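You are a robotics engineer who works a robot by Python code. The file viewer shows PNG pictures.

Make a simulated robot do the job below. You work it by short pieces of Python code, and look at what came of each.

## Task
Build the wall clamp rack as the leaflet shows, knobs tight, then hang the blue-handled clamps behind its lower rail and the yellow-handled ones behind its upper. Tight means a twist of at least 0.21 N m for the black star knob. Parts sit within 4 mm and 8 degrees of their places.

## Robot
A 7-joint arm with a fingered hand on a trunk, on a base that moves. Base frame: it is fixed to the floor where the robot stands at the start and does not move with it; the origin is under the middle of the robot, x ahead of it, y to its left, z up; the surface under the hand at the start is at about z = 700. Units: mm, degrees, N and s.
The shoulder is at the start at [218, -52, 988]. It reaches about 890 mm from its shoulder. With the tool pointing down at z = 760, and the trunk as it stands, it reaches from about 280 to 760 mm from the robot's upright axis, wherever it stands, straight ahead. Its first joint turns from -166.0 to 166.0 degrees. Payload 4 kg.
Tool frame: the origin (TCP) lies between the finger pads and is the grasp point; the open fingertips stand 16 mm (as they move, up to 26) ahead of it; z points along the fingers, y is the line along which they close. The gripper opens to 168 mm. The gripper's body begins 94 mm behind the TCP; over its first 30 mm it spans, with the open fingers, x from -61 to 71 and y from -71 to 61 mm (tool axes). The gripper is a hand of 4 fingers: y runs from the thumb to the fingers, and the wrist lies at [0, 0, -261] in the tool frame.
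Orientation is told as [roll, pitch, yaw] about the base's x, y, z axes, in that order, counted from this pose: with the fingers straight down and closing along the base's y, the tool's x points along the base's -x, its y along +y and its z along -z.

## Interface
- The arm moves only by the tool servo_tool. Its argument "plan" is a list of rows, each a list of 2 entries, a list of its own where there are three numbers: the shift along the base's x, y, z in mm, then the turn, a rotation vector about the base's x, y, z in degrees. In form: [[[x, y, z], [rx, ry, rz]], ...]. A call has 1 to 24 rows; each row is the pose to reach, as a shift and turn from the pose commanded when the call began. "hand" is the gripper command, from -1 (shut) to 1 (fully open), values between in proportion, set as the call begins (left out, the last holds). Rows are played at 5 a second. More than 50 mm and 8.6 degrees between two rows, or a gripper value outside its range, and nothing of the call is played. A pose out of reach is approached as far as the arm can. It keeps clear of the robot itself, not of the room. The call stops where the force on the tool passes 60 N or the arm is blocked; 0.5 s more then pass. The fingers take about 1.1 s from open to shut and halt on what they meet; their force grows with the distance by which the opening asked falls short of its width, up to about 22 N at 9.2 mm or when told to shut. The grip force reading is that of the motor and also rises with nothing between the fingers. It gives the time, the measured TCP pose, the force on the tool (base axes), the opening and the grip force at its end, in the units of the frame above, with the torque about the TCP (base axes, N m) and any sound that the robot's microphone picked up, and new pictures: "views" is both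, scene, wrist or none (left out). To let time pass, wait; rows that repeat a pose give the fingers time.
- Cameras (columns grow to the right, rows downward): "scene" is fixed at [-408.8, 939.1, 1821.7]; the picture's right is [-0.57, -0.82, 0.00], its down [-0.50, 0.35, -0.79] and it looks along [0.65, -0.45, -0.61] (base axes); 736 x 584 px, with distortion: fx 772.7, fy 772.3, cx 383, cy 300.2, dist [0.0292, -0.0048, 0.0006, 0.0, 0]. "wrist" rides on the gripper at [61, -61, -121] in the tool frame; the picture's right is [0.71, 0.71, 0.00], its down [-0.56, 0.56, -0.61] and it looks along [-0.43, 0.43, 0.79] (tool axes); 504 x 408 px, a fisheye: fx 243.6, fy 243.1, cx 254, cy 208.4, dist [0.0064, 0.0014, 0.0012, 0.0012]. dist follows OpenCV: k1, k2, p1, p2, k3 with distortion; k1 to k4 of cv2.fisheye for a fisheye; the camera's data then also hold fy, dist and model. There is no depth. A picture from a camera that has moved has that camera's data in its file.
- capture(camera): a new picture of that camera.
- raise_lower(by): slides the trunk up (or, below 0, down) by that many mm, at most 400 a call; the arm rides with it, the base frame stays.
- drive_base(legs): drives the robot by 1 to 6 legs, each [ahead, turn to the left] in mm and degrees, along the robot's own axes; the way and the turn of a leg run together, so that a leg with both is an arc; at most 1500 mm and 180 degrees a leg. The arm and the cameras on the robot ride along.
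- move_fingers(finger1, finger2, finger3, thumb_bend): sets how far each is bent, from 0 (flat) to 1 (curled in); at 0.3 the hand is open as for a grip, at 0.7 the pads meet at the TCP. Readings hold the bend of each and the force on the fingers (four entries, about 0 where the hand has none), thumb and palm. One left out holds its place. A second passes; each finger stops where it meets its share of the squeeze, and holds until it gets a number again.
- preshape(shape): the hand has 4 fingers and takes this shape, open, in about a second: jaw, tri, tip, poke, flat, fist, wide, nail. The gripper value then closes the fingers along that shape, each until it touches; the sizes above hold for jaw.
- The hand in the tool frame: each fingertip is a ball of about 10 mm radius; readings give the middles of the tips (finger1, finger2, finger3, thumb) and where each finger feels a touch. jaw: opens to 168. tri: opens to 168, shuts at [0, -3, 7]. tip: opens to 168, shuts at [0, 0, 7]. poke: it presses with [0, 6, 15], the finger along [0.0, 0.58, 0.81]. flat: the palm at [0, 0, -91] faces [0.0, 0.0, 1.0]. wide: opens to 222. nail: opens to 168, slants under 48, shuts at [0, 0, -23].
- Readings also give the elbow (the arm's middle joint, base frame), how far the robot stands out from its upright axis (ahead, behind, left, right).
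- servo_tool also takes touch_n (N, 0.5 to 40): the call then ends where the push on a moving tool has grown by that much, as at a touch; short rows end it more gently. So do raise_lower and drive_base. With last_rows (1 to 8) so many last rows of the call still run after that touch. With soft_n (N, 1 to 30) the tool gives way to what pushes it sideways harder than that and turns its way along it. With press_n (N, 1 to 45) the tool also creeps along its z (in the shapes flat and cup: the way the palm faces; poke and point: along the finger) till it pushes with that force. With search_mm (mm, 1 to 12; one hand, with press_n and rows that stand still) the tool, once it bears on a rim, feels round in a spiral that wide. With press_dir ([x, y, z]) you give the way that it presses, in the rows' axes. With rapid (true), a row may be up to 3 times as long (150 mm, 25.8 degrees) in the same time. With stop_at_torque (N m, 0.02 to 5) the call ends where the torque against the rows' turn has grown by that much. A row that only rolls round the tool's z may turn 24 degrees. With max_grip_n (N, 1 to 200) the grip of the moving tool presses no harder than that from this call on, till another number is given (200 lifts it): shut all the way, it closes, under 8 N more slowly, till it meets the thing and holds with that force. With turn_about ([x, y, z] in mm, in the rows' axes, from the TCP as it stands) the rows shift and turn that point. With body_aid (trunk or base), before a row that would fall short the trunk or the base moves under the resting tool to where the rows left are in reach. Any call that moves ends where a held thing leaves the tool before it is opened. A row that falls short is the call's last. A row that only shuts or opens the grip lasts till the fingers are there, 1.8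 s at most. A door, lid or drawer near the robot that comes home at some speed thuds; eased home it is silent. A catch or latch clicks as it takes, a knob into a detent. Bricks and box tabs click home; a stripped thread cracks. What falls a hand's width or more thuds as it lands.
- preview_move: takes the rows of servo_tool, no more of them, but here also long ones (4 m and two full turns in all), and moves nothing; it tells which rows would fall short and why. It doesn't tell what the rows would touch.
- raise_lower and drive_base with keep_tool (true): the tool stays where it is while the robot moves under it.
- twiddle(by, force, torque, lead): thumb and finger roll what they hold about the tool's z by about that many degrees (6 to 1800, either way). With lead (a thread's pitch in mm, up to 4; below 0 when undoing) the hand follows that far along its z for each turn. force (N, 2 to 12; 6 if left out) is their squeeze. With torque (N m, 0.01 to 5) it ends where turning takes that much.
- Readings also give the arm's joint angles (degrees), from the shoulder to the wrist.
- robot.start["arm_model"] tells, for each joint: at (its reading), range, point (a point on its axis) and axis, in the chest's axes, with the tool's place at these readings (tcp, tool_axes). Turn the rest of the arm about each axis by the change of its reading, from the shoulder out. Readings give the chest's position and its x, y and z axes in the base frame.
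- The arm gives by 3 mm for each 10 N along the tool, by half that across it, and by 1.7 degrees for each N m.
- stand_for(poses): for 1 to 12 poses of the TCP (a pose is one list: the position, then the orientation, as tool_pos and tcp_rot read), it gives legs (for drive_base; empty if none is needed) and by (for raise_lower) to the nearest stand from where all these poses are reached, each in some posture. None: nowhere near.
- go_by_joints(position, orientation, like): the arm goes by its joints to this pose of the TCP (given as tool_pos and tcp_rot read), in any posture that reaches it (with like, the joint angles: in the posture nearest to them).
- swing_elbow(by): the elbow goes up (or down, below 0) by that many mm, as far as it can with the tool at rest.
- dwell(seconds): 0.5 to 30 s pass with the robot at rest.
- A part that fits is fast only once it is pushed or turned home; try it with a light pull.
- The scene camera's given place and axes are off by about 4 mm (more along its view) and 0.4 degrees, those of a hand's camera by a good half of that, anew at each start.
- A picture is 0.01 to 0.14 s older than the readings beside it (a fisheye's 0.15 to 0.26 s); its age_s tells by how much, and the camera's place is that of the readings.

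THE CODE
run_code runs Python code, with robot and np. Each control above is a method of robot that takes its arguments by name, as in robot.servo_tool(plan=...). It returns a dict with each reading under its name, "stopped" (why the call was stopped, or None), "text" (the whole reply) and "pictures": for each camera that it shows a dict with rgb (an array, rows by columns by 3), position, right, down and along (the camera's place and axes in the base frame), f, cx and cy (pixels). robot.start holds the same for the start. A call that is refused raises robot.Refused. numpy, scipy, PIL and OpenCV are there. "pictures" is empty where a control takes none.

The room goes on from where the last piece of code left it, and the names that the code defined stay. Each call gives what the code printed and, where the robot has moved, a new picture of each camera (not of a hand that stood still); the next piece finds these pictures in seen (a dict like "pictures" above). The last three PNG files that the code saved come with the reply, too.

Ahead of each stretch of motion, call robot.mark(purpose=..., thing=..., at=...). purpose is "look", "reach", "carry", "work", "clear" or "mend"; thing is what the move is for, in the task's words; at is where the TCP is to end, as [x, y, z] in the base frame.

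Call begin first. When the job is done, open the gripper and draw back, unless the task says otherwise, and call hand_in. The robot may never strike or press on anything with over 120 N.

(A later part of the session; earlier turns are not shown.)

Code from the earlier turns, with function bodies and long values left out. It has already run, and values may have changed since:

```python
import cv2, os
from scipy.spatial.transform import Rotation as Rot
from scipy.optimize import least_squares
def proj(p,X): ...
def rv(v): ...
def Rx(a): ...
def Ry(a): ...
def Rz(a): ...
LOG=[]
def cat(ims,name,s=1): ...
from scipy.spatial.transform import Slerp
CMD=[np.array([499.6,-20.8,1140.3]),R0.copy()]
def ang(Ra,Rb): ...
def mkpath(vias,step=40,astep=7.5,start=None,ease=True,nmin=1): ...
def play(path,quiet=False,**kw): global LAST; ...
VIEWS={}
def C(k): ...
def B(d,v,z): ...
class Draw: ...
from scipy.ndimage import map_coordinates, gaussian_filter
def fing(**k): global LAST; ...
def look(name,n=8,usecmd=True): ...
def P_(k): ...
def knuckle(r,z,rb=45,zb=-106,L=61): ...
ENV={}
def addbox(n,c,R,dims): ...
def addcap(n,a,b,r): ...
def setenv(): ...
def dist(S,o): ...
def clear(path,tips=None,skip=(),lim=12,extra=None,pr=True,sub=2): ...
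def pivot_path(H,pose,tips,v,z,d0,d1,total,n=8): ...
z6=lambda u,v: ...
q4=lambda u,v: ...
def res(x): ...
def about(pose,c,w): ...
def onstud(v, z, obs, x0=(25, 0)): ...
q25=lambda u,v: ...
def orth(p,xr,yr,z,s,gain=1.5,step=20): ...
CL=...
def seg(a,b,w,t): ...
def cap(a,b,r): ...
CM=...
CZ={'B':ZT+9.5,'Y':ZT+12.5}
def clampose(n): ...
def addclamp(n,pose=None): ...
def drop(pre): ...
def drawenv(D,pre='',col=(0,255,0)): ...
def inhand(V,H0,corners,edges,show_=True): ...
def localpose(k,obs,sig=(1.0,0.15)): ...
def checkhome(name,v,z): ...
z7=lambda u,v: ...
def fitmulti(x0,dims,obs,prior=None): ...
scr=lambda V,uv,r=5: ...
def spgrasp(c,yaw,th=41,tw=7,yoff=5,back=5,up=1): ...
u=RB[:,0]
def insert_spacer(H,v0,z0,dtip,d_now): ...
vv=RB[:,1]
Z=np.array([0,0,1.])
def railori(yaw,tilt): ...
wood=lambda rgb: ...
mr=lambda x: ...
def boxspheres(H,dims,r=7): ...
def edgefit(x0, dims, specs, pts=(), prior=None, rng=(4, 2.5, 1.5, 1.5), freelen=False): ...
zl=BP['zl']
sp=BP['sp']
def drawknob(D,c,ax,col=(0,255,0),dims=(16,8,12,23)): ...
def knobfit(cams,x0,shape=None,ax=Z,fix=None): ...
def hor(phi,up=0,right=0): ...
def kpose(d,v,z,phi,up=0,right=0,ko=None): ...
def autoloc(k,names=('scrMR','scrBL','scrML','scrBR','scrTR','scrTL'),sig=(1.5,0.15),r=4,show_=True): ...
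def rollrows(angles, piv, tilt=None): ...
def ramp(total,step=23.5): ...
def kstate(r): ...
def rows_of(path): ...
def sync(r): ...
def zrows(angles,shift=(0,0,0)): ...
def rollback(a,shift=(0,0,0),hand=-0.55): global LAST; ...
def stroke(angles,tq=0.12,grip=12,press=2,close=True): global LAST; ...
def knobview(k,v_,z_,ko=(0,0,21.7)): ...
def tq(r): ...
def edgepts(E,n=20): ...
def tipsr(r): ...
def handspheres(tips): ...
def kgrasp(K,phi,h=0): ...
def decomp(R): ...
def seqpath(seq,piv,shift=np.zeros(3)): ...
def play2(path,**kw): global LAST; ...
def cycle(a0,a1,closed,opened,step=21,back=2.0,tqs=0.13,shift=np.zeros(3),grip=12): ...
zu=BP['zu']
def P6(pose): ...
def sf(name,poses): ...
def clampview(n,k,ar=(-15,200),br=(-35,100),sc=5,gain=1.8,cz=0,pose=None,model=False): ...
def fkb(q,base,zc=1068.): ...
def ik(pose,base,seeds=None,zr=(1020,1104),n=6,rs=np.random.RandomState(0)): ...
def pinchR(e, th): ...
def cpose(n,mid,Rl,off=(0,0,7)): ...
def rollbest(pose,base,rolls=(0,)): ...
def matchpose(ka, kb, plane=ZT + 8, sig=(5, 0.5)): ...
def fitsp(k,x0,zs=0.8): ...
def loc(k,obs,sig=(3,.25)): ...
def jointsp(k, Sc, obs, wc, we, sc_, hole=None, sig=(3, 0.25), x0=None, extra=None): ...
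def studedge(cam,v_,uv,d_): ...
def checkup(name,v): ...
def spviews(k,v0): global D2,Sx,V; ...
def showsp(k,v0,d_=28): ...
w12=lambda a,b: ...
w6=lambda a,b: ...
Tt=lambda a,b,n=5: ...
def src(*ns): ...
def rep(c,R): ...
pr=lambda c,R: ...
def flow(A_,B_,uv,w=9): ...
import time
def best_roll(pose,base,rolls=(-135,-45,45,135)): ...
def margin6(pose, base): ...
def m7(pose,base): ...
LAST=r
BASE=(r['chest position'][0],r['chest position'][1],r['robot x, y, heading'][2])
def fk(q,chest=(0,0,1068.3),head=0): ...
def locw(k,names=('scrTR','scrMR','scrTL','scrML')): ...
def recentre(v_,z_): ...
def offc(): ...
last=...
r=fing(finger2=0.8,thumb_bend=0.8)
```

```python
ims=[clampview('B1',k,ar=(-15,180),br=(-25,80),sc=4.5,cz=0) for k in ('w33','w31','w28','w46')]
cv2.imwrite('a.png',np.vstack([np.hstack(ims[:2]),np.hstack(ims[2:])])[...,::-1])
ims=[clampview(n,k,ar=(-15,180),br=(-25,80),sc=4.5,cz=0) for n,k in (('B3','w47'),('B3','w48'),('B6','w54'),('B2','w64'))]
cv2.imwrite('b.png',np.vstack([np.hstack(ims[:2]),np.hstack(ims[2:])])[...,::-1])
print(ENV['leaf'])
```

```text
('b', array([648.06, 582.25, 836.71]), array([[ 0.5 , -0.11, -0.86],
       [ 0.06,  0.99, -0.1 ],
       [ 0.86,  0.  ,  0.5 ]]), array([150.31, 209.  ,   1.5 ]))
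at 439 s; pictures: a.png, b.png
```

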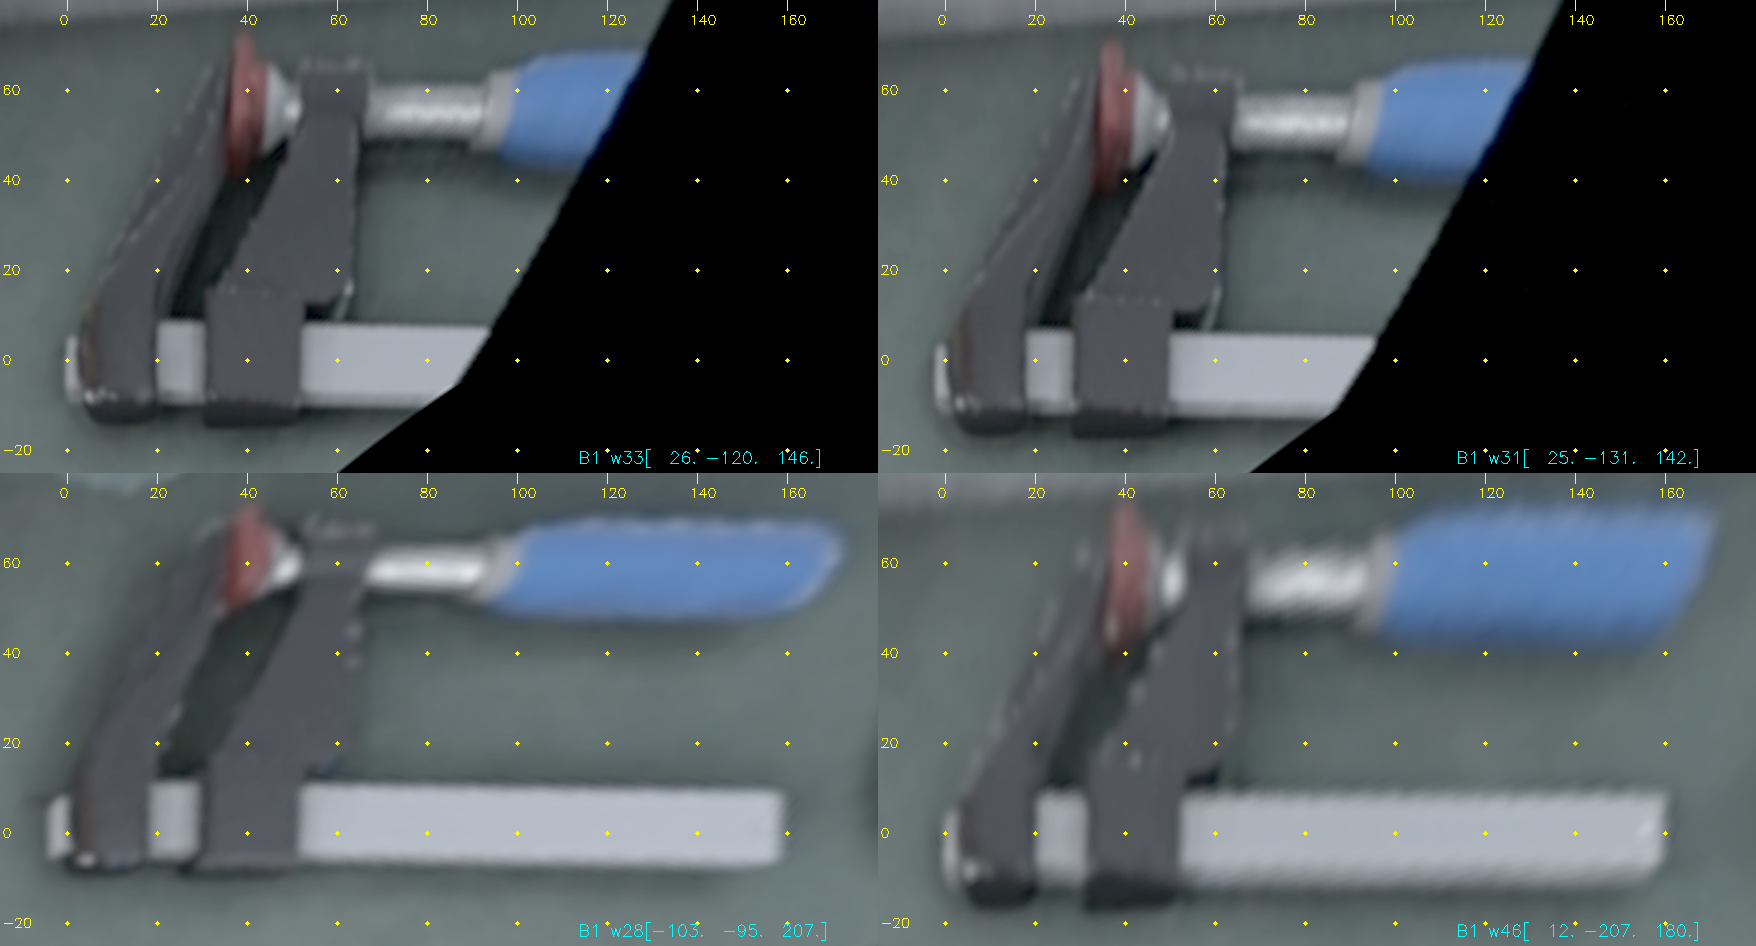

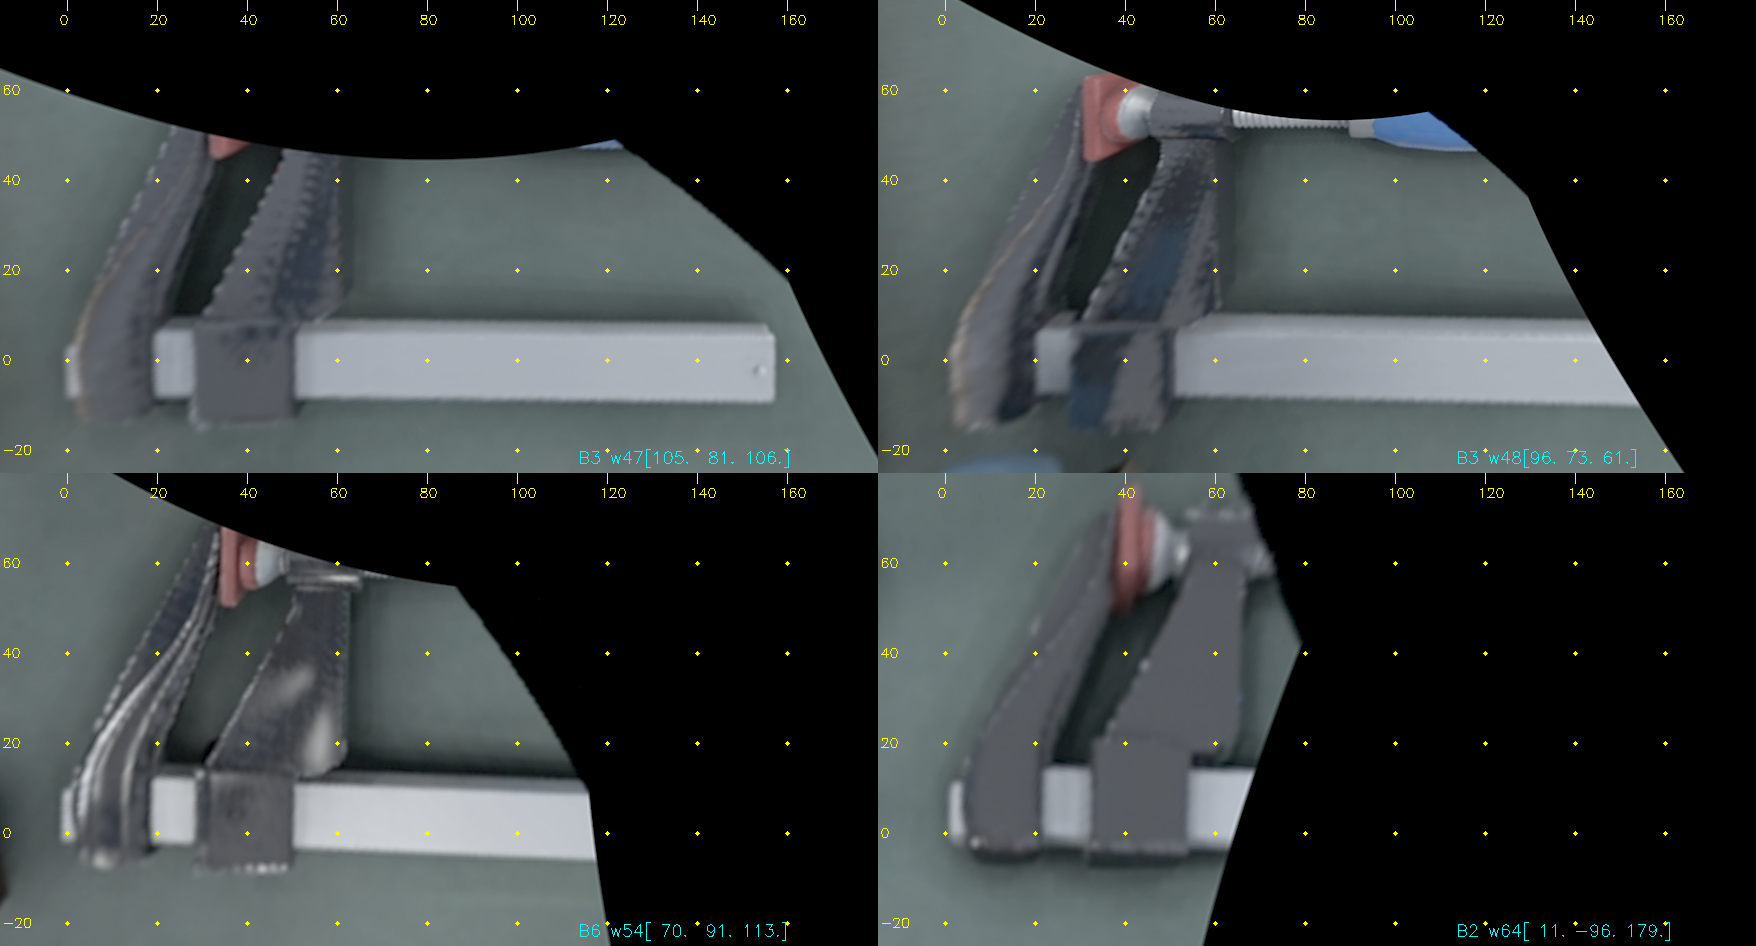

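```python
DIM={'B':dict(L=158.,w=15.5,t=4.5,hb=56.,hr=9.5,h0=115.,h1=152.,he=161.,er=8.0,a0=66.,sr=4.3,s0=68.,s1=88.),
     'Y':dict(L=243.,w=20.,t=6.,hb=72.,hr=11.5,h0=125.,h1=178.,he=187.,er=9.5,a0=92.,sr=4.8,s0=80.,s1=96.)}
def csamples(D_,o):
    # outline samples (point, tangent, label) in the clamp frame for a camera at o
    out=[]; A=np.array([1.,0,0]); w,t,L=D_['w']/2,D_['t']/2,D_['L']
    for a in np.linspace(D_['a0'],L-3,16):
        for sb in(-1,1):
            for sc in(-1,1):
                f1=sb*(o[1]-sb*w)>0; f2=sc*(o[2]-sc*t)>0
                if f1!=f2: out.append(((a,sb*w,sc*t),A,'bar'))
    fe=o[0]>L
    for sc in(-1,1):
        if (sc*(o[2]-sc*t)>0)!=fe:
            for b in(-.55,-.2,.2,.55): out.append(((L,b*w,sc*t),np.array([0,1.,0]),'tail'))
    for sb in(-1,1):
        if (sb*(o[1]-sb*w)>0)!=fe: out.append(((L,sb*w,0),np.array([0,0,1.]),'tail'))
    vb=np.array([0,o[1]-D_['hb'],o[2]]); dv=np.linalg.norm(vb); vb/=dv; n=np.cross(A,vb)
    for r_,aa,lb in((D_['hr'],np.linspace(D_['h0'],D_['h1'],9),'handle'),):
        k=r_/dv
        for a in aa:
            for s_ in(-1,1): out.append((np.array([a,D_['hb'],0])+r_*(s_*n*np.sqrt(1-k*k)+vb*k),A,lb))
    sg=-1 if o[0]>D_['he'] else 1
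    for th in(-.35,0,.35):
        e=np.cos(th)*vb*sg+np.sin(th)*n; out.append((np.array([D_['he'],D_['hb'],0])+D_['er']*e,np.cross(A,e),'hend'))
    return np.array([x[0] for x in out],float),np.array([x[1] for x in out],float),np.array([x[2] for x in out])
def occluded(cam,P,S):
    if S is None: return np.zeros(len(P),bool)
    o=cam['position']; d=P-o; L=np.linalg.norm(d,axis=1); d=d/L[:,None]; q=S[:,:3]-o; t=d@q.T
    h=np.sqrt(np.maximum((q*q).sum(1)[None]-t*t,0)); return ((h<S[None,:,3]+2.5)&(t>12)&(t<L[:,None]-2)).any(1)
def handS(pose,tips):
    S,N=handspheres(tips); S=S[[i for i,n in enumerate(N) if n!='cam']].copy(); S[:,3]+=1.5; S[:,:3]=S[:,:3]@pose[1].T+pose[0]; return S
def cmeasure(kind,cam,c,R,rg,S=None,D_=None):
    D_=D_ or DIM[kind]; Lp,T,lb=csamples(D_,R.T@(cam['position']-c)); P=c+Lp@R.T
    uv=proj(cam,P); t=proj(cam,P+T@R.T*.5)-uv; t/=np.linalg.norm(t,axis=1)[:,None]+1e-9; n=np.stack([-t[:,1],t[:,0]],1)
    if '_f' not in cam: cam['_f']=[gaussian_filter(cam['rgb'][...,i].astype(float),0.5) for i in range(3)]
    ss=np.arange(-rg-.5,rg+.51,.1); g=0
    for f in cam['_f']:
        val=np.mean([map_coordinates(f,[(uv[:,None]+n[:,None]*ss[None,:,None]+t[:,None]*k)[...,1],(uv[:,None]+n[:,None]*ss[None,:,None]+t[:,None]*k)[...,0]],order=3,mode='nearest') for k in(-.8,0,.8)],0)
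        g=g+(val[:,10:]-val[:,:-10])**2
    g=g*np.exp(-.5*(ss[5:-5]/(1.3*rg))**2)
    i=g.argmax(1); H,W=cam['rgb'].shape[:2]
    ok=(i>0)&(i<g.shape[1]-1)&(g.max(1)>40)&(uv[:,0]>3)&(uv[:,1]>3)&(uv[:,0]<W-4)&(uv[:,1]<H-4)&~occluded(cam,P,S)
    if cam['model']=='fisheye': ok&=np.hypot(uv[:,0]-254,uv[:,1]-208)<268
    return Lp[ok],(uv+n*ss[5:-5][i][:,None])[ok],n[ok],lb[ok],ok
def cfit(kind,cams,c,R,prior=None,rng=(6,4,2.5,1.5,1.5),quiet=False,pts=()):
    # cams: (camera, hand spheres or None, sigma px, range factor)
    for rg in rng:
        data=[(cam,sg)+cmeasure(kind,cam,c,R,max(rg*k,1.2),S)[:4] for cam,S,sg,k in cams]
        def pose(x): Rn=rv(x[3:])@R; m=np.array([80.,20,0]); return c+R@m+x[:3]-Rn@m,Rn
        def res(x):
            cn,Rn=pose(x); o=[((proj(cam,cn+L@Rn.T)-q)*n).sum(1)/sg for cam,sg,L,q,n,lb in data if len(L)]
            o+=[(proj(cam,cn+Rn@np.array(l,float))[0]-uv)/sg for cam,l,uv,sg in pts]
            return np.concatenate(o)
        def res2(x):
            r_=res(x); r_=np.sign(r_)*np.sqrt(np.log1p(r_**2/2)*2)
            return np.r_[r_,prior(*pose(x)) if prior else []]
        s=least_squares(res2,np.zeros(6),x_scale=[1,1,1,.5,.5,.5]); c,R=pose(s.x)
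    if not quiet:
        for cam,sg,L,q,n,lb in data:
            if len(L):
                e=((proj(cam,c+L@R.T)-q)*n).sum(1); print('  ',cam['model'],{str(k):(int((lb==k).sum()),round(float(np.median(np.abs(e[lb==k]))),2)) for k in np.unique(lb)})
    return c,R
def cdraw(D,kind,c,R,col=(0,255,0)):
    D_=DIM[kind]; D.box3(c+R@np.array([D_['L']/2,0,0]),R,[D_['L'],D_['w'],D_['t']],col)
    Lp,T,lb=csamples(D_,R.T@(D.p['position']-c)); P=(c+Lp@R.T)[lb=='handle']; D.line(P[0::2],col); D.line(P[1::2],col)
    D.ring(c+R@np.array([D_['he'],D_['hb'],0]),R[:,0],D_['er'],col)
    a=62 if kind=='B' else 72; D.line([c+R@np.array([a,12 if kind=='B' else 20,0]),c+R@np.array([a,D_['hb'],0])],(255,255,0))
def cshow(kind,cam,c,R,w=900,gain=1.6,pad=12):
    D_=DIM[kind]; uv=proj(cam,c+np.array([[0,-20,0],[0,D_['hb']+12,0],[D_['L'],-12,0],[D_['he'],D_['hb']+12,0]])@R.T)
    lo=np.floor(uv.min(0)-pad); hi=np.ceil(uv.max(0)+pad); D=Draw(cam,np.r_[lo,hi],w/max(hi-lo),gain); cdraw(D,kind,c,R); return D
def flatprior(z,sz=1.5,sa=1.0): return lambda c,R:np.r_[((c+R@np.array([80.,0,0]))[2]-z)/sz,np.degrees(R[2,0])/sa*2,np.degrees(R[2,1])/sa/2]
ims=[]
for n,k in (('B1','w28'),('B1','w46'),('B2','w46'),('B3','w46'),('B2','w19'),('B4','w23')):
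    cam=C(k); c,R=clampose(n); c,R=cfit('B',[(cam,handS(P_(k),VIEWS[k]['tips']),.4,1)],c,R,flatprior(711.5))
    print(n,k,c,np.degrees(np.arctan2(R[1,0],R[0,0])).round(1),np.degrees(R[2,:2])); ims.append(cshow('B',cam,c,R,600).im)
cat(ims[:3],'a.png'); cat(ims[3:],'b.png')
```

```text
fisheye {'bar': (32, 0.39), 'handle': (18, 0.6), 'hend': (3, 0.13), 'tail': (5, 0.0)}
B1 w28 [764.48  65.9  708.52] -88.7 [-0.19  1.69]
   fisheye {'bar': (31, 0.38), 'handle': (9, 0.11), 'hend': (3, 0.39), 'tail': (5, 0.1)}
B1 w46 [763.31  66.89 708.76] -89.1 [0.41 0.1 ]
   fisheye {'bar': (32, 0.31), 'handle': (9, 0.05), 'hend': (3, 0.11), 'tail': (5, 0.1)}
B2 w46 [ 774.71 -130.77  709.54] -82.1 [ 0.05 -0.09]
   fisheye {'bar': (32, 0.2), 'tail': (5, 0.11)}
B3 w46 [ 677.05 -313.82  709.34] 91.4 [-0.19  4.62]
   fisheye {'bar': (32, 0.01), 'handle': (16, 0.31), 'hend': (2, 0.25), 'tail': (5, 0.0)}
B2 w19 [ 773.75 -124.81  709.01] -83.6 [ 0.61 -1.54]
Traceback (most recent call last):
  File "code224", line 74, in <module>
    cam=C(k); c,R=clampose(n); c,R=cfit('B',[(cam,handS(P_(k),VIEWS[k]['tips']),.4,1)],c,R,flatprior(711.5))
                                   ~~~~^^^^^^^^^^^^^^^^^^^^^^^^^^^^^^^^^^^^^^^^^^^^^^^^^^^^^^^^^^^^^^^^^^^^^
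  File "code224", line 57, in cfit
    s=least_squares(res2,np.zeros(6),x_scale=[1,1,1,.5,.5,.5]); c,R=pose(s.x)
  File "code224", line 55, in res2
    r_=res(x); r_=np.sign(r_)*np.sqrt(np.log1p(r_**2/2)*2)
  File "code224", line 53, in res
    return np.concatenate(o)
           ~~~~~~~~~~~~~~^^^
ValueError: need at least one array to concatenate
at 439 s; pictures: none, as the robot has not moved
```

```python
def cbundle(kind,items,rest,keys,iters=(4,2.5,1.5,1.5),sigc=(1.5,.2)):
    names=sorted({n for n,k in items}); views=sorted({k for n,k in items})
    pl={n:np.array(CL[n],float) for n in names}; vx={k:np.zeros(6) for k in views}; rest=np.array(rest,float); D0=dict(DIM[kind]); Dk=dict(D0)
    base={k:C(k) for k in views}; HS={k:handS(P_(k),VIEWS[k]['tips']) for k in views}
    def cp(p,rs): R=Rz(p[2])@Ry(rs[1])@Rx(rs[2]); return np.array([p[0],p[1],rs[0]]),R
    def cam_(k,x):
        b=base[k]; Q=rv(x[3:]); return {**b,'position':b['position']+x[:3],'right':Q@b['right'],'down':Q@b['down'],'along':Q@b['along']}
    for k in views: base[k]['_f']=[gaussian_filter(base[k]['rgb'][...,i].astype(float),0.5) for i in range(3)]
    for rg in iters:
        data=[]
        for n,k in items:
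            cam=cam_(k,vx[k]); c,R=cp(pl[n],rest); o=R.T@(cam['position']-c)
            sc=np.clip(250/np.linalg.norm(o-[100,20,0]),1,2.5) if rg>2 else 1
            L,q,nn,lb,ok=cmeasure(kind,cam,c,R,rg*sc,HS[k],Dk); data.append((n,k,o,ok,q,nn,lb))
        def un(x):
            d=dict(Dk); d.update(dict(zip(keys,x[:len(keys)]))); i=len(keys); rs=x[i:i+3]; i+=3
            p={n:x[i+3*j:i+3*j+3] for j,n in enumerate(names)}; i+=3*len(names); v={k:x[i+6*j:i+6*j+6] for j,k in enumerate(views)}; return d,rs,p,v
        def res(x):
            d,rs,p,v=un(x); out=[]
            for n,k,o,ok,q,nn,lb in data:
                Lp=csamples(d,o)[0]
                if len(Lp)!=len(ok) or not ok.any(): out.append(np.zeros(ok.sum())); continue
                c,R=cp(p[n],rs); e=((proj(cam_(k,v[k]),c+Lp[ok]@R.T)-q)*nn).sum(1)/.5; out.append(np.sign(e)*np.sqrt(2*np.log1p(e*e/2)))
            for k in views: out+= [v[k][:3]/sigc[0],v[k][3:]/sigc[1]]
            out.append([(d[k]-D0[k])/3 for k in keys]); return np.concatenate(out)
        x0=np.r_[[Dk[k] for k in keys],rest,np.concatenate([pl[n] for n in names]),np.concatenate([vx[k] for k in views])]
        s=least_squares(res,x0,max_nfev=8); Dk,rest,pl,vx=un(s.x)
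    sd=np.sqrt(np.diag(np.linalg.pinv(s.jac.T@s.jac)))
    print({k:(round(Dk[k],1),round(sd[i],1)) for i,k in enumerate(keys)},rest,sd[len(keys):len(keys)+3],{n:pl[n].round(1).tolist() for n in names},np.median(np.abs(s.fun))*.5)
    print([(n,k,int(ok.sum())) for n,k,o,ok,*_ in data])
    return Dk,rest,pl,{k:cam_(k,vx[k]) for k in views}
CL['B1']=[763,67,-88.8]; CL['B2']=[774,-127,-82.8]; CL['B3']=[676,-312,91.4]
items=[('B1',k) for k in('w28','w46','w33','w31','w64','w19')]+[('B2',k) for k in('w19','w46','w3','w28')]+[('B3',k) for k in('w47','w48','w12','w46','w64')]
t0=time.time(); Dk,rest,pl,cams=cbundle('B',items,[710,0,0],['L','w','t','hb','hr','he']); print(time.time()-t0)
old=DIM['B']; DIM['B']={k:float(v) for k,v in Dk.items()}
ims=[cshow('B',cams[k],np.array([*pl[n][:2],rest[0]]),Rz(pl[n][2])@Ry(rest[1])@Rx(rest[2]),620).im for n,k in (('B1','w28'),('B1','w46'),('B2','w19'),('B3','w47'),('B3','w12'),('B3','w64'))]
cat(ims[:3],'a.png'); cat(ims[3:],'b.png')
```

```text
{'L': (np.float64(157.1), np.float64(2.1)), 'w': (np.float64(14.3), np.float64(0.2)), 't': (np.float64(4.6), np.float64(0.2)), 'hb': (np.float64(57.1), np.float64(0.3)), 'hr': (np.float64(8.4), np.float64(0.1)), 'he': (np.float64(161.9), np.float64(2.1))} [706.97  -0.99   0.89] [0.92 0.19 0.19] {'B1': [764.6, 68.0, -89.4], 'B2': [776.6, -127.5, -83.4], 'B3': [677.1, -309.5, 91.7]} 0.10814043197481504
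[('B1', 'w28', 58), ('B1', 'w46', 57), ('B1', 'w33', 6), ('B1', 'w31', 8), ('B1', 'w64', 30), ('B1', 'w19', 4), ('B2', 'w19', 51), ('B2', 'w46', 58), ('B2', 'w3', 22), ('B2', 'w28', 0), ('B3', 'w47', 37), ('B3', 'w48', 29), ('B3', 'w12', 25), ('B3', 'w46', 38), ('B3', 'w64', 36)]
15.594861268997192
at 439 s; pictures: a.png, b.png
```

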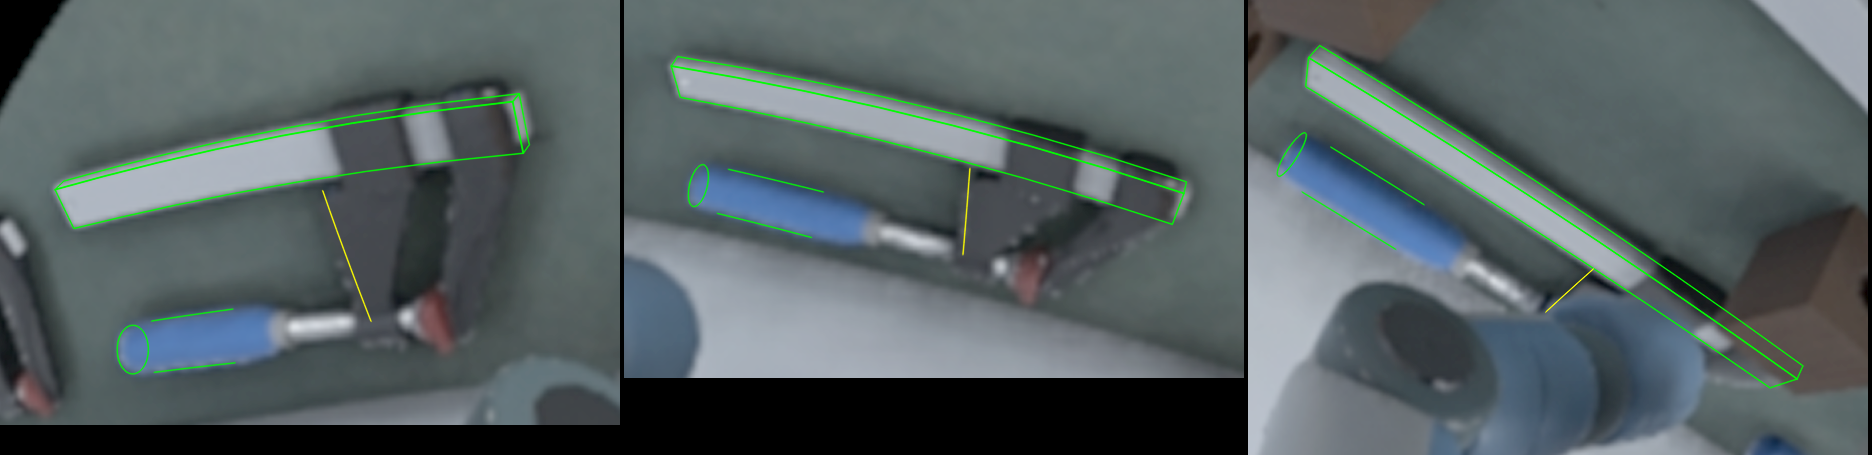

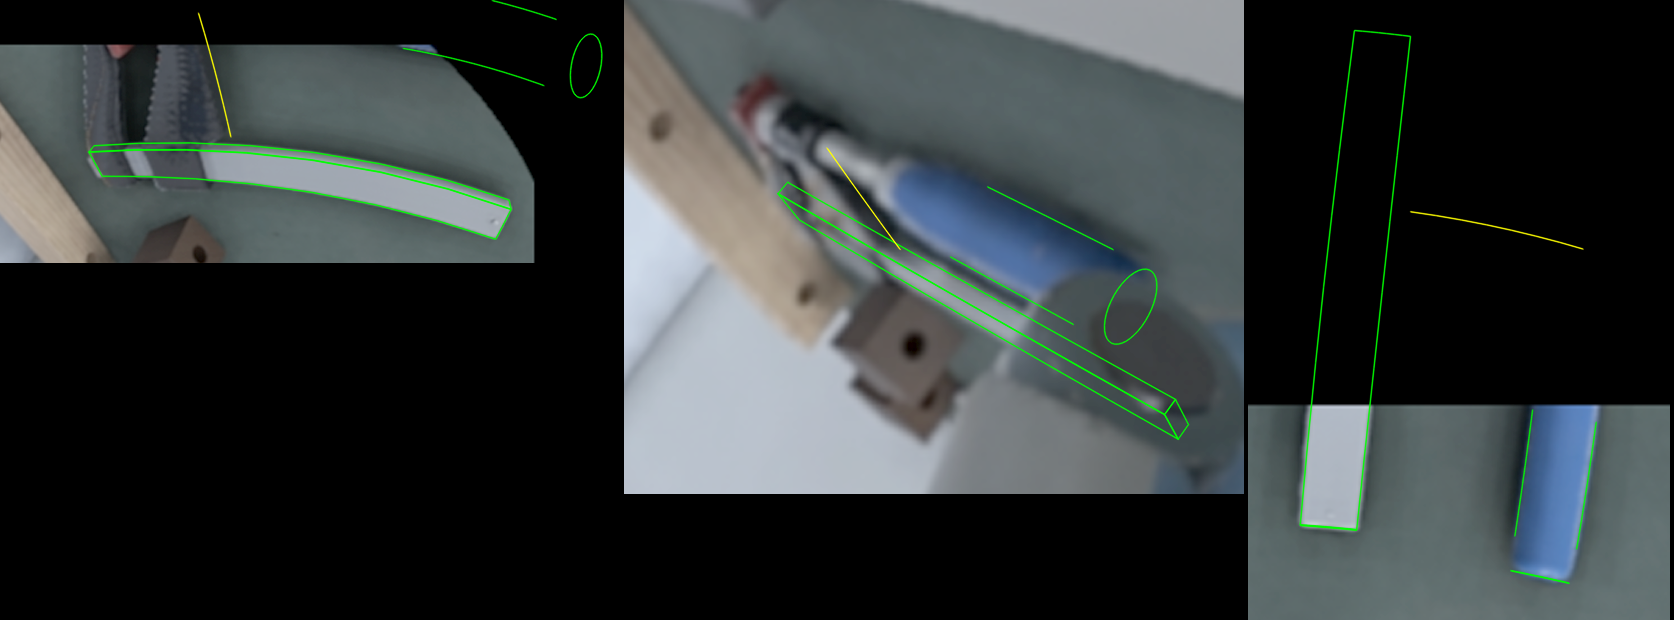

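```python
DIM['B'].update(L=158.,w=14.4,t=4.6,hb=57.1,hr=8.6,he=162.5,er=7.3)
for n,v_ in (('B1',[764.6,68.6,-89.4]),('B2',[776,-127,-83.4]),('B3',[677.1,-310.3,91.7])): CL[n]=v_
CZ['B']=709.
def bx(a0,a1,b0,b1,t): return ('b',np.array([(a0+a1)/2,(b0+b1)/2,0.]),np.eye(3),np.array([a1-a0,b1-b0,t],float))
def sl(p,q,w,t):
    p,q=np.array([*p,0.]),np.array([*q,0.]); d=q-p; L=np.linalg.norm(d); return ('b',(p+q)/2,Rz(np.degrees(np.arctan2(d[1],d[0]))),np.array([L,w,t],float))
CM['B']={'bar':bx(0,158,-7.2,7.2,4.6),'fj':bx(2.5,19.5,-11.5,10,12),'fj2':sl((8.2,9),(35,58),9,12),'pad':bx(34,43,47,67,17),'col':bx(29.5,51.5,-11.5,11,12),'arm':bx(42,62.5,11,50,11),'boss':bx(50,64,50,64,14),'screw':('c',np.array([64,57,0.]),np.array([92,57,0.]),4.3),'handle':('c',np.array([102,57,0.]),np.array([154,57,0.]),8.9)}
for n in CL:
    if n[0]=='B': drop(n); addclamp(n)
RH=np.c_[-Z,u,-vv]
GR={'B':dict(lo=np.array([60.,-16.0]),hi=np.array([9.5,41.8]),h=3.2,ar=62.5,dc=72.5,z=zl),'Y':dict(lo=np.array([97.5,-19.5]),hi=np.array([11.,64.]),h=0,ar=72.,dc=88.5,z=zu)}
def griplocal(kind,th,opt=2):
    g=GR[kind]; e=(g['hi']-g['lo'])*(1 if opt==2 else -1); Rl=pinchR(e,th); mid=np.r_[(g['hi']+g['lo'])/2,g['h']]
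    return mid-Rl@np.array([0,0,7.]),Rl
def gpose(pose,gl): c,R=pose; return c+R@gl[0],R@gl[1]
def hung(kind,v_,up=0,dd=0): g=GR[kind]; return B(g['dc']+dd,v_,g['z']+14+g['ar']+up),RH
def ctips(r,f3=(0,0,-22)): return [[-23,0,-54],[0,r,7],list(f3),[0,-r,7]]
print(np.linalg.det(RH))
for n in ('B1','B2','B3','B4','B5','B6'):
    for th in (10,25,40):
        for opt in (1,2):
            g=gpose(clampose(n),griplocal('B',th,opt)); o=clear([g],tips=ctips(50),skip=('table',),lim=6,pr=False); e,m,q=ik(g,BASE,n=5,zr=(1040,1104))
            print(n,th,opt,round(e),round(m),q[:7].round(),{k:v_[:2] for k,v_ in o.items()})
```

```text
1.0
B1 10 1 0 41 [ -7.   9.  75.  43.  13.  55. 125.] {'wall': (-9.1, 'cam')}
B1 10 2 0 43 [  1.  -1.  74.  45.  13.  54. -52.] {}
B1 25 1 0 49 [-24.  24.  69.  60.  22.  32. 123.] {'RL': (0.7, 'palm'), 'NLR': (-6.9, 'palm')}
B1 25 2 0 53 [ -4.  -2.  65.  67.  23.  30. -51.] {'RL': (0.7, 'palm'), 'NLR': (-6.9, 'palm')}
B1 40 1 0 46 [-34.  32.  71.  66.  31.  13. 126.] {'RL': (2.1, 'palm'), 'NLR': (-13.0, 'palm'), 'B1fj': (1.5, 'f3d')}
B1 40 2 0 50 [-15.   5.  66.  76.  34.  11. -47.] {'RL': (2.1, 'palm'), 'NLR': (-13.0, 'palm')}
B2 10 1 13 14 [ 17.  -1.  89.  16.   9.  63. 108.] {'wall': (-1.1, 'cam')}
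B2 10 2 13 14 [ 17.  -1.  89.  16.   9.  63. -72.] {}
B2 25 1 0 46 [  6.  10.  72.  52.  13.  32. 108.] {}
B2 25 2 0 47 [ 15.  -3.  71.  54.  14.  32. -70.] {}
B2 40 1 0 49 [-10.  27.  69.  68.  16.   5. 108.] {'B2fj': (1.5, 'f3d')}
B2 40 2 0 52 [ 10.  -0.  66.  74.  20.   4. -65.] {}
B3 10 1 22 14 [ 31.   1.  88.  16.  -8.  79. -67.] {}
B3 10 2 22 14 [ 31.   1.  88.  16.  -8.  79. 113.] {}
B3 25 1 61 16 [ 30.   3.  87.  18. -12.  82. -64.] {}
B3 25 2 61 16 [ 31.   2.  87.  18. -12.  82. 116.] {}
B3 40 1 101 16 [ 30.   3.  87.  18.  -9.  86. -67.] {'B3fj': (1.5, 'f3d')}
B3 40 2 101 16 [ 29.   4.  87.  18.  -9.  86. 113.] {}
B4 10 1 0 58 [  25.  -52.   57.   84.    5.   48. -114.] {}
B4 10 2 0 61 [ 22. -49.  57.  86.   5.  47.  65.] {}
B4 25 1 0 1 [-53.  40.  84.  33.  68.  75. 171.] {}
B4 25 2 0 55 [-20.   2.  62.  78.  24.  60.  42.] {}
B4 40 1 0 0 [ -8.  -7.  97.  13. -54. 115. -64.] {'Y2pad': (4.1, 'f3p'), 'Y2boss': (5.5, 'f3p'), 'B4fj': (1.5, 'f3d')}
B4 40 2 17 24 [-17. -10.  82.  48.  60.  75.  14.] {}
B5 10 1 0 58 [-18. -29.  60.  77.   1.  54. -93.] {'Y4bar': (5.5, 'f2d'), 'Y4fj': (-0.7, 'f2d')}
B5 10 2 0 63 [-43.   3.  55.  83.   3.  51.  78.] {'Y4bar': (5.5, 'f4d'), 'Y4fj': (-0.7, 'f4d')}
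B5 25 1 0 34 [ -33.  -12.   75.   49.   13.   81. -107.] {'Y4fj': (1.2, 'f2d')}
B5 25 2 0 34 [-39.  -4.  74.  50.  16.  81.  69.] {'Y4fj': (1.2, 'f4d')}
B5 40 1 23 7 [-38.  -2.  95.  11. -15. 108. -83.] {'Y4fj': (2.3, 'f2d'), 'B5fj': (1.5, 'f3d')}
B5 40 2 23 7 [-38.  -2.  95.  11. -15. 108.  97.] {'Y4fj': (2.3, 'f4d')}
B6 10 1 16 5 [-57.  -2.  86.  21.  25.  68. 167.] {}
B6 10 2 16 19 [-57.  -3.  86.  21.  25.  68. -13.] {}
B6 25 1 33 17 [-63.  -3.  85.  27.  45.  57. 155.] {}
B6 25 2 33 25 [-63.  -3.  85.  27.  45.  57. -25.] {}
B6 40 1 51 23 [-68.  -3.  88.  28.  57.  47. 149.] {'B6fj': (1.5, 'f3d')}
B6 40 2 51 26 [-68.  -3.  88.  28.  57.  47. -31.] {}
at 439 s; pictures: none, as the robot has not moved
```

```python
t0=time.time()
def ikm(pose,base,seeds=None,n=3,zr=(1040,1104)):
    e,m,q=ik(pose,base,seeds=seeds,n=n,zr=zr); return (round(m) if e==0 else -round(e)),q[:7]
for base in [(-8,85,0),(60,85,0),(120,85,0),(60,0,0),(120,0,0),(60,-80,0),(130,-80,0),(60,-80,20),(130,-160,20)]:
    out=[]
    for th in (25,40,55):
        row=[]; sd=None
        for v_,up in ((68,110),(68,0),(-68,110),(-68,0)):
            m,q=ikm(gpose(hung('B',v_,up),griplocal('B',th,2)),base,seeds=[sd] if sd is not None else None); sd=q; row.append(m)
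        out.append(row)
    print(base,out,q.round(),round(time.time()-t0))
```

```text
(-8, 85, 0) [[0, -3, -24, -25], [28, 30, 14, 16], [50, 54, 39, 41]] [ 40. -35.  58.  75. -43.  10.  -3.] 3
(60, 85, 0) [[12, 14, -5, -3], [33, 33, 21, 23], [34, 37, 39, 41]] [ 38. -32.  45. 101. -43.   1. -12.] 7
(120, 85, 0) [[14, 17, 4, 5], [35, 35, 23, 24], [31, 32, 27, 30]] [-22.  59.  45. 113. -54.  14. -39.] 9
(60, 0, 0) [[21, 21, 7, 8], [40, 40, 28, 29], [55, 47, 47, 50]] [ 42. -51.  44.  96. -34.  -2.   0.] 11
(120, 0, 0) [[23, 23, 12, 12], [43, 41, 30, 30], [45, 39, 37, 37]] [ 47. -58.  42. 110. -33. -12.  -4.] 14
(60, -80, 0) [[26, 27, 15, 15], [46, 45, 34, 34], [45, 50, 47, 45]] [ 23. -37.  43. 102. -30.  -9.   2.] 16
(130, -80, 0) [[31, 30, 19, 19], [45, 47, 37, 36], [48, 41, 37, 37]] [ 40. -63.  40. 110. -24. -17.   7.] 18
(60, -80, 20) [[24, 25, 13, 13], [38, 40, 30, 31], [51, 47, 43, 44]] [ 43. -34.  43. 103. -32.  -8.  -1.] 20
(130, -160, 20) [[25, 24, 18, 21], [44, 46, 38, 38], [37, 45, 36, 37]] [ 48. -57.  35. 110. -19. -14.  14.] 22
at 439 s; pictures: none, as the robot has not moved
```

```python
bs=(120,85,0)
for n in ('B1','B2','B3','B4','B5','B6'):
    for th in (0,15,30,40):
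        g=gpose(clampose(n),griplocal('B',th,2)); o=clear([g],tips=ctips(48),skip=('table',),lim=6,pr=False); m,q=ikm(g,bs,n=5)
        print(n,th,m,q.round(),{k:v_[:2] for k,v_ in o.items()})
for th in (25,40,55):
    for v_ in (68,-68):
        gl=griplocal('B',th,2); pth=[gpose(hung('B',v_,up),gl) for up in (115,60,0)]
        print(th,v_,clear(pth,tips=ctips(46),skip=('B',),lim=25,pr=False))
```

```text
B1 0 60 [ 15. -14.  56.  87.  -0.  37. -43.] {}
B1 15 49 [-21.  28.  53.  98.  10.  18. -53.] {'RL': (5.5, 'palm'), 'NLR': (3.0, 'palm')}
B1 30 43 [-37.  41.  52. 104.  21.   2. -50.] {'RL': (-0.9, 'palm'), 'NLR': (-11.4, 'palm')}
B1 40 41 [-41.  41.  56. 106.  29.  -9. -43.] {'RL': (2.1, 'palm'), 'NLR': (-13.0, 'palm')}
B2 0 56 [ 25.  -4.  62.  67.  -0.  51. -69.] {}
B2 15 59 [ 25.  -9.  58.  88.   7.  20. -67.] {}
B2 30 45 [ 38. -34.  51. 102.  18.   2. -57.] {}
B2 40 49 [ 53. -59.  60.  98.  29.  -6. -46.] {}
B3 0 60 [31.  8. 56. 87. -0. 37. 98.] {}
B3 15 47 [29. 13. 69. 58. -4. 68. 99.] {}
B3 30 -16 [ 34.   3.  94.   9.  16. 103.  84.] {}
B3 40 -41 [ 35.   2.  94.  11.  13. 104.  85.] {}
B4 0 31 [ 42. -79.  44. 116.  -0.  20.  79.] {}
B4 15 39 [-62.  60.  52. 108.  12.  30.  39.] {}
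B4 30 52 [ 25. -65.  56.  91.   9.  63.  75.] {}
B4 40 50 [  1. -37.  62.  92.  18.  65.  65.] {}
B5 0 28 [-35. -20.  46. 119.  -0.  15.  96.] {'Y4fj': (0.1, 'f4d')}
B5 15 58 [  1. -65.  60.  79.  -6.  56. 109.] {'Y4fj': (1.3, 'f4d')}
B5 30 50 [-42.  -9.  67.  78.  -2.  65.  93.] {'Y4fj': (3.1, 'f4d')}
B5 40 31 [-50.   1.  72.  64.   3.  84.  87.] {'Y4fj': (4.0, 'f4d')}
B6 0 54 [-53. -11.  64.  64.  -0.  52.  16.] {}
B6 15 45 [-61. -13.  73.  48.  30.  62.  -1.] {}
B6 30 -18 [-74.  -4.  84.  34.  58.  60. -23.] {}
B6 40 -34 [-78.  -4.  86.  33.  65.  53. -27.] {}
25 68 {'board': (12.3, 'f2k', 2), 'RL': (-5.1, 'f3k', 2), 'studLM': (6.0, 'f3k', 2), 'S1': (-0.7, 'f3k', 2), 'NLR': (24.3, 'palm', 2), 'NLL': (15.5, 'f4t', 2)}
25 -68 {'board': (12.3, 'f2k', 2), 'S2': (20.0, 'f3d', 2), 'RL': (9.4, 'f3d', 2), 'NLR': (9.6, 'f4d', 2)}
40 68 {'board': (14.3, 'f2d', 0), 'studLM': (22.2, 'f3k', 2), 'S1': (18.6, 'f3k', 2), 'RL': (9.6, 'f3k', 2), 'NLL': (15.5, 'f4t', 2)}
40 -68 {'board': (14.3, 'f2d', 0), 'RL': (21.0, 'f3d', 2), 'NLR': (11.2, 'f4t', 2)}
55 68 {'board': (15.0, 'f2t', 2), 'RU': (24.3, 'f2p', 0), 'NLL': (15.5, 'f4t', 2)}
55 -68 {'board': (15.0, 'f2t', 2), 'RU': (24.6, 'f2p', 0), 'NUR': (23.1, 'palm', 0), 'NLR': (11.2, 'f4t', 2)}
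at 439 s; pictures: none, as the robot has not moved
```

```python
GR['B']['lo']=np.array([61.,-15.0])
def rline(pose,dz=0,up=0): return (pose[0]+pose[1][:,2]*dz+Z*up,pose[1])
gl=griplocal('B',40,2); g=gpose(clampose('B2'),gl); hv=rline(g,-40,35)
P0=(CMD[0].copy(),CMD[1].copy()); back=[(P0[0]-u*d,P0[1]) for d in (6,22,44,60)]
Rm=Slerp([0,1],Rot.from_matrix([P0[1],g[1]]))
vias=[(P0[0]-u*95-vv*130-Z*45,Rm(0.3).as_matrix()),(np.array([690,-20,930.]),Rm(0.72).as_matrix()),(hv[0]+np.array([-25,25,50]),Rm(0.96).as_matrix()),hv]
path=mkpath(vias,step=45,astep=8,start=back[-1]); path+=[path[-1]]
print(ang(P0[1],g[1]),len(path)); clear(path,tips=[[25,0,7],[0,48,7],[-25,0,7],[0,-48,7]],lim=30); pv=robot.preview_move(plan=rows_of(back[-1:]+path[:23])); print(pv['text'][:300])
q=np.array(LAST['joint angles'])
for p_ in path[::4]:
    m,q=ikm(p_,BASE,seeds=[q],n=0); print(m,q.round())
```

```text
136.68636532151336 20
clear {}
every row is in reach
fingertips at the last pose, as now bent (base frame): [[754.0, -126.0, 757.0], [791.0, -127.0, 777.0], [794.0, -161.0, 802.0], [763.0, -159.0, 776.0]]
23 [-71.  67.  10. 124.  -5. -42.  55.]
24 [-61.  86.   4. 123. -36. -11.  11.]
31 [-43.  77.   8. 116. -34.  10. -18.]
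39 [-31.  61.  20. 108. -15.  14. -46.]
52 [-12.  30.  43.  95.  12.   4. -67.]
at 439 s; pictures: scene, wrist
```

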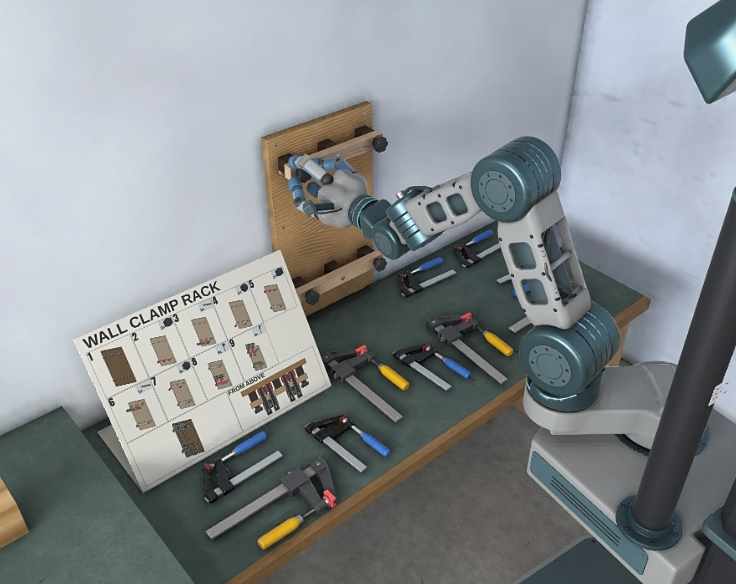

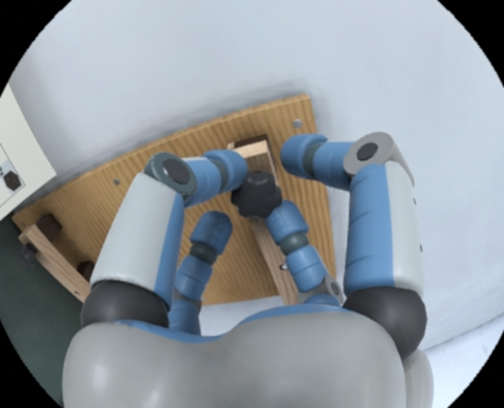

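```python
robot.mark(purpose='clear',thing='black star knob, upper left',at=[float(x) for x in back[-1][0]])
r=fing(finger2=0.52,thumb_bend=0.52)
if max(r['finger forces'])<1:
    r=play(back,max_grip_n=200,quiet=True)
    robot.mark(purpose='reach',thing='blue-handled clamp (first)',at=[float(x) for x in g[0]])
    r=fing(finger1=1.0,finger3=0.66)
    r=play(path)
    if r['bend'][0]>0.93: r=fing(finger3=0.85)
    p=look('w72'); D=Draw(C('w72'),(0,0,504,408),3.5,1.3); cdraw(D,'B',*clampose('B2')); D.save('a.png')
```

```text
clock=440.1; stopped=None; contact_force=[0.1, 0.3, 1.0]; grip_width=41.5; bend=[0.57, 0.56, 0.57, 0.54]; finger forces=[0.0, 0.0, 0.0, 0.0, 0.1, 0.0]; fingertips=[[36.1, 0.4, 6.5], [0.0, 38.3, 6.3], [-35.4, 0.1, 6.1], [0.0, -43.1, 7.1]]
clock=442.7; stopped=None; contact_force=[0.1, -0.2, 0.6]; grip_width=34.7; bend=[0.77, 0.52, 0.66, 0.52]; finger forces=[0.1, 0.0, 0.0, 0.0, 0.0, 0.0]; fingertips=[[0.8, -0.6, -8.7], [-0.5, 46.8, 6.7], [-18.3, 0.6, 7.4], [0.0, -46.4, 6.5]]
clock=447.3; stopped=None; tool_pos=[770.8, -141.2, 783.4]; tcp_rot=[0.3, -39.9, -41.8]; contact_force=[0.8, 0.5, 0.0]; wrist_torque=[-0.01, 0.01, -0.02]; grip_width=64.3; gripper_force=0.0; bend=[1.0, 0.52, 0.66, 0.52]; finger forces=[0.0, 0.0, 0.1, 0.0, 0.0, 0.1]; fingertips=[[-22.6, -0.5, -51.9], [-0.5, 46.8, 6.7], [-17.8, 0.5, 6.2], [0.0, -46.4, 6.5]]; joint angles=[3.4, 7.3, 56.1, 85.7, 19.0, 2.4, -66.0]
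  err [ 0.17 -0.62  0.2 ] [ 0.24 -0.08 -0.41]
clock=448.6; stopped=None; contact_force=[0.1, -0.8, -0.5]; grip_width=64.2; bend=[1.0, 0.52, 0.82, 0.52]; finger forces=[0.1, 0.0, 0.0, 0.0, 0.0, 0.0]; fingertips=[[-23.2, -0.8, -53.0], [-0.5, 46.8, 6.7], [10.9, 0.4, -13.7], [0.0, -46.4, 6.5]]
at 449 s; pictures: scene, wrist, a.png
```

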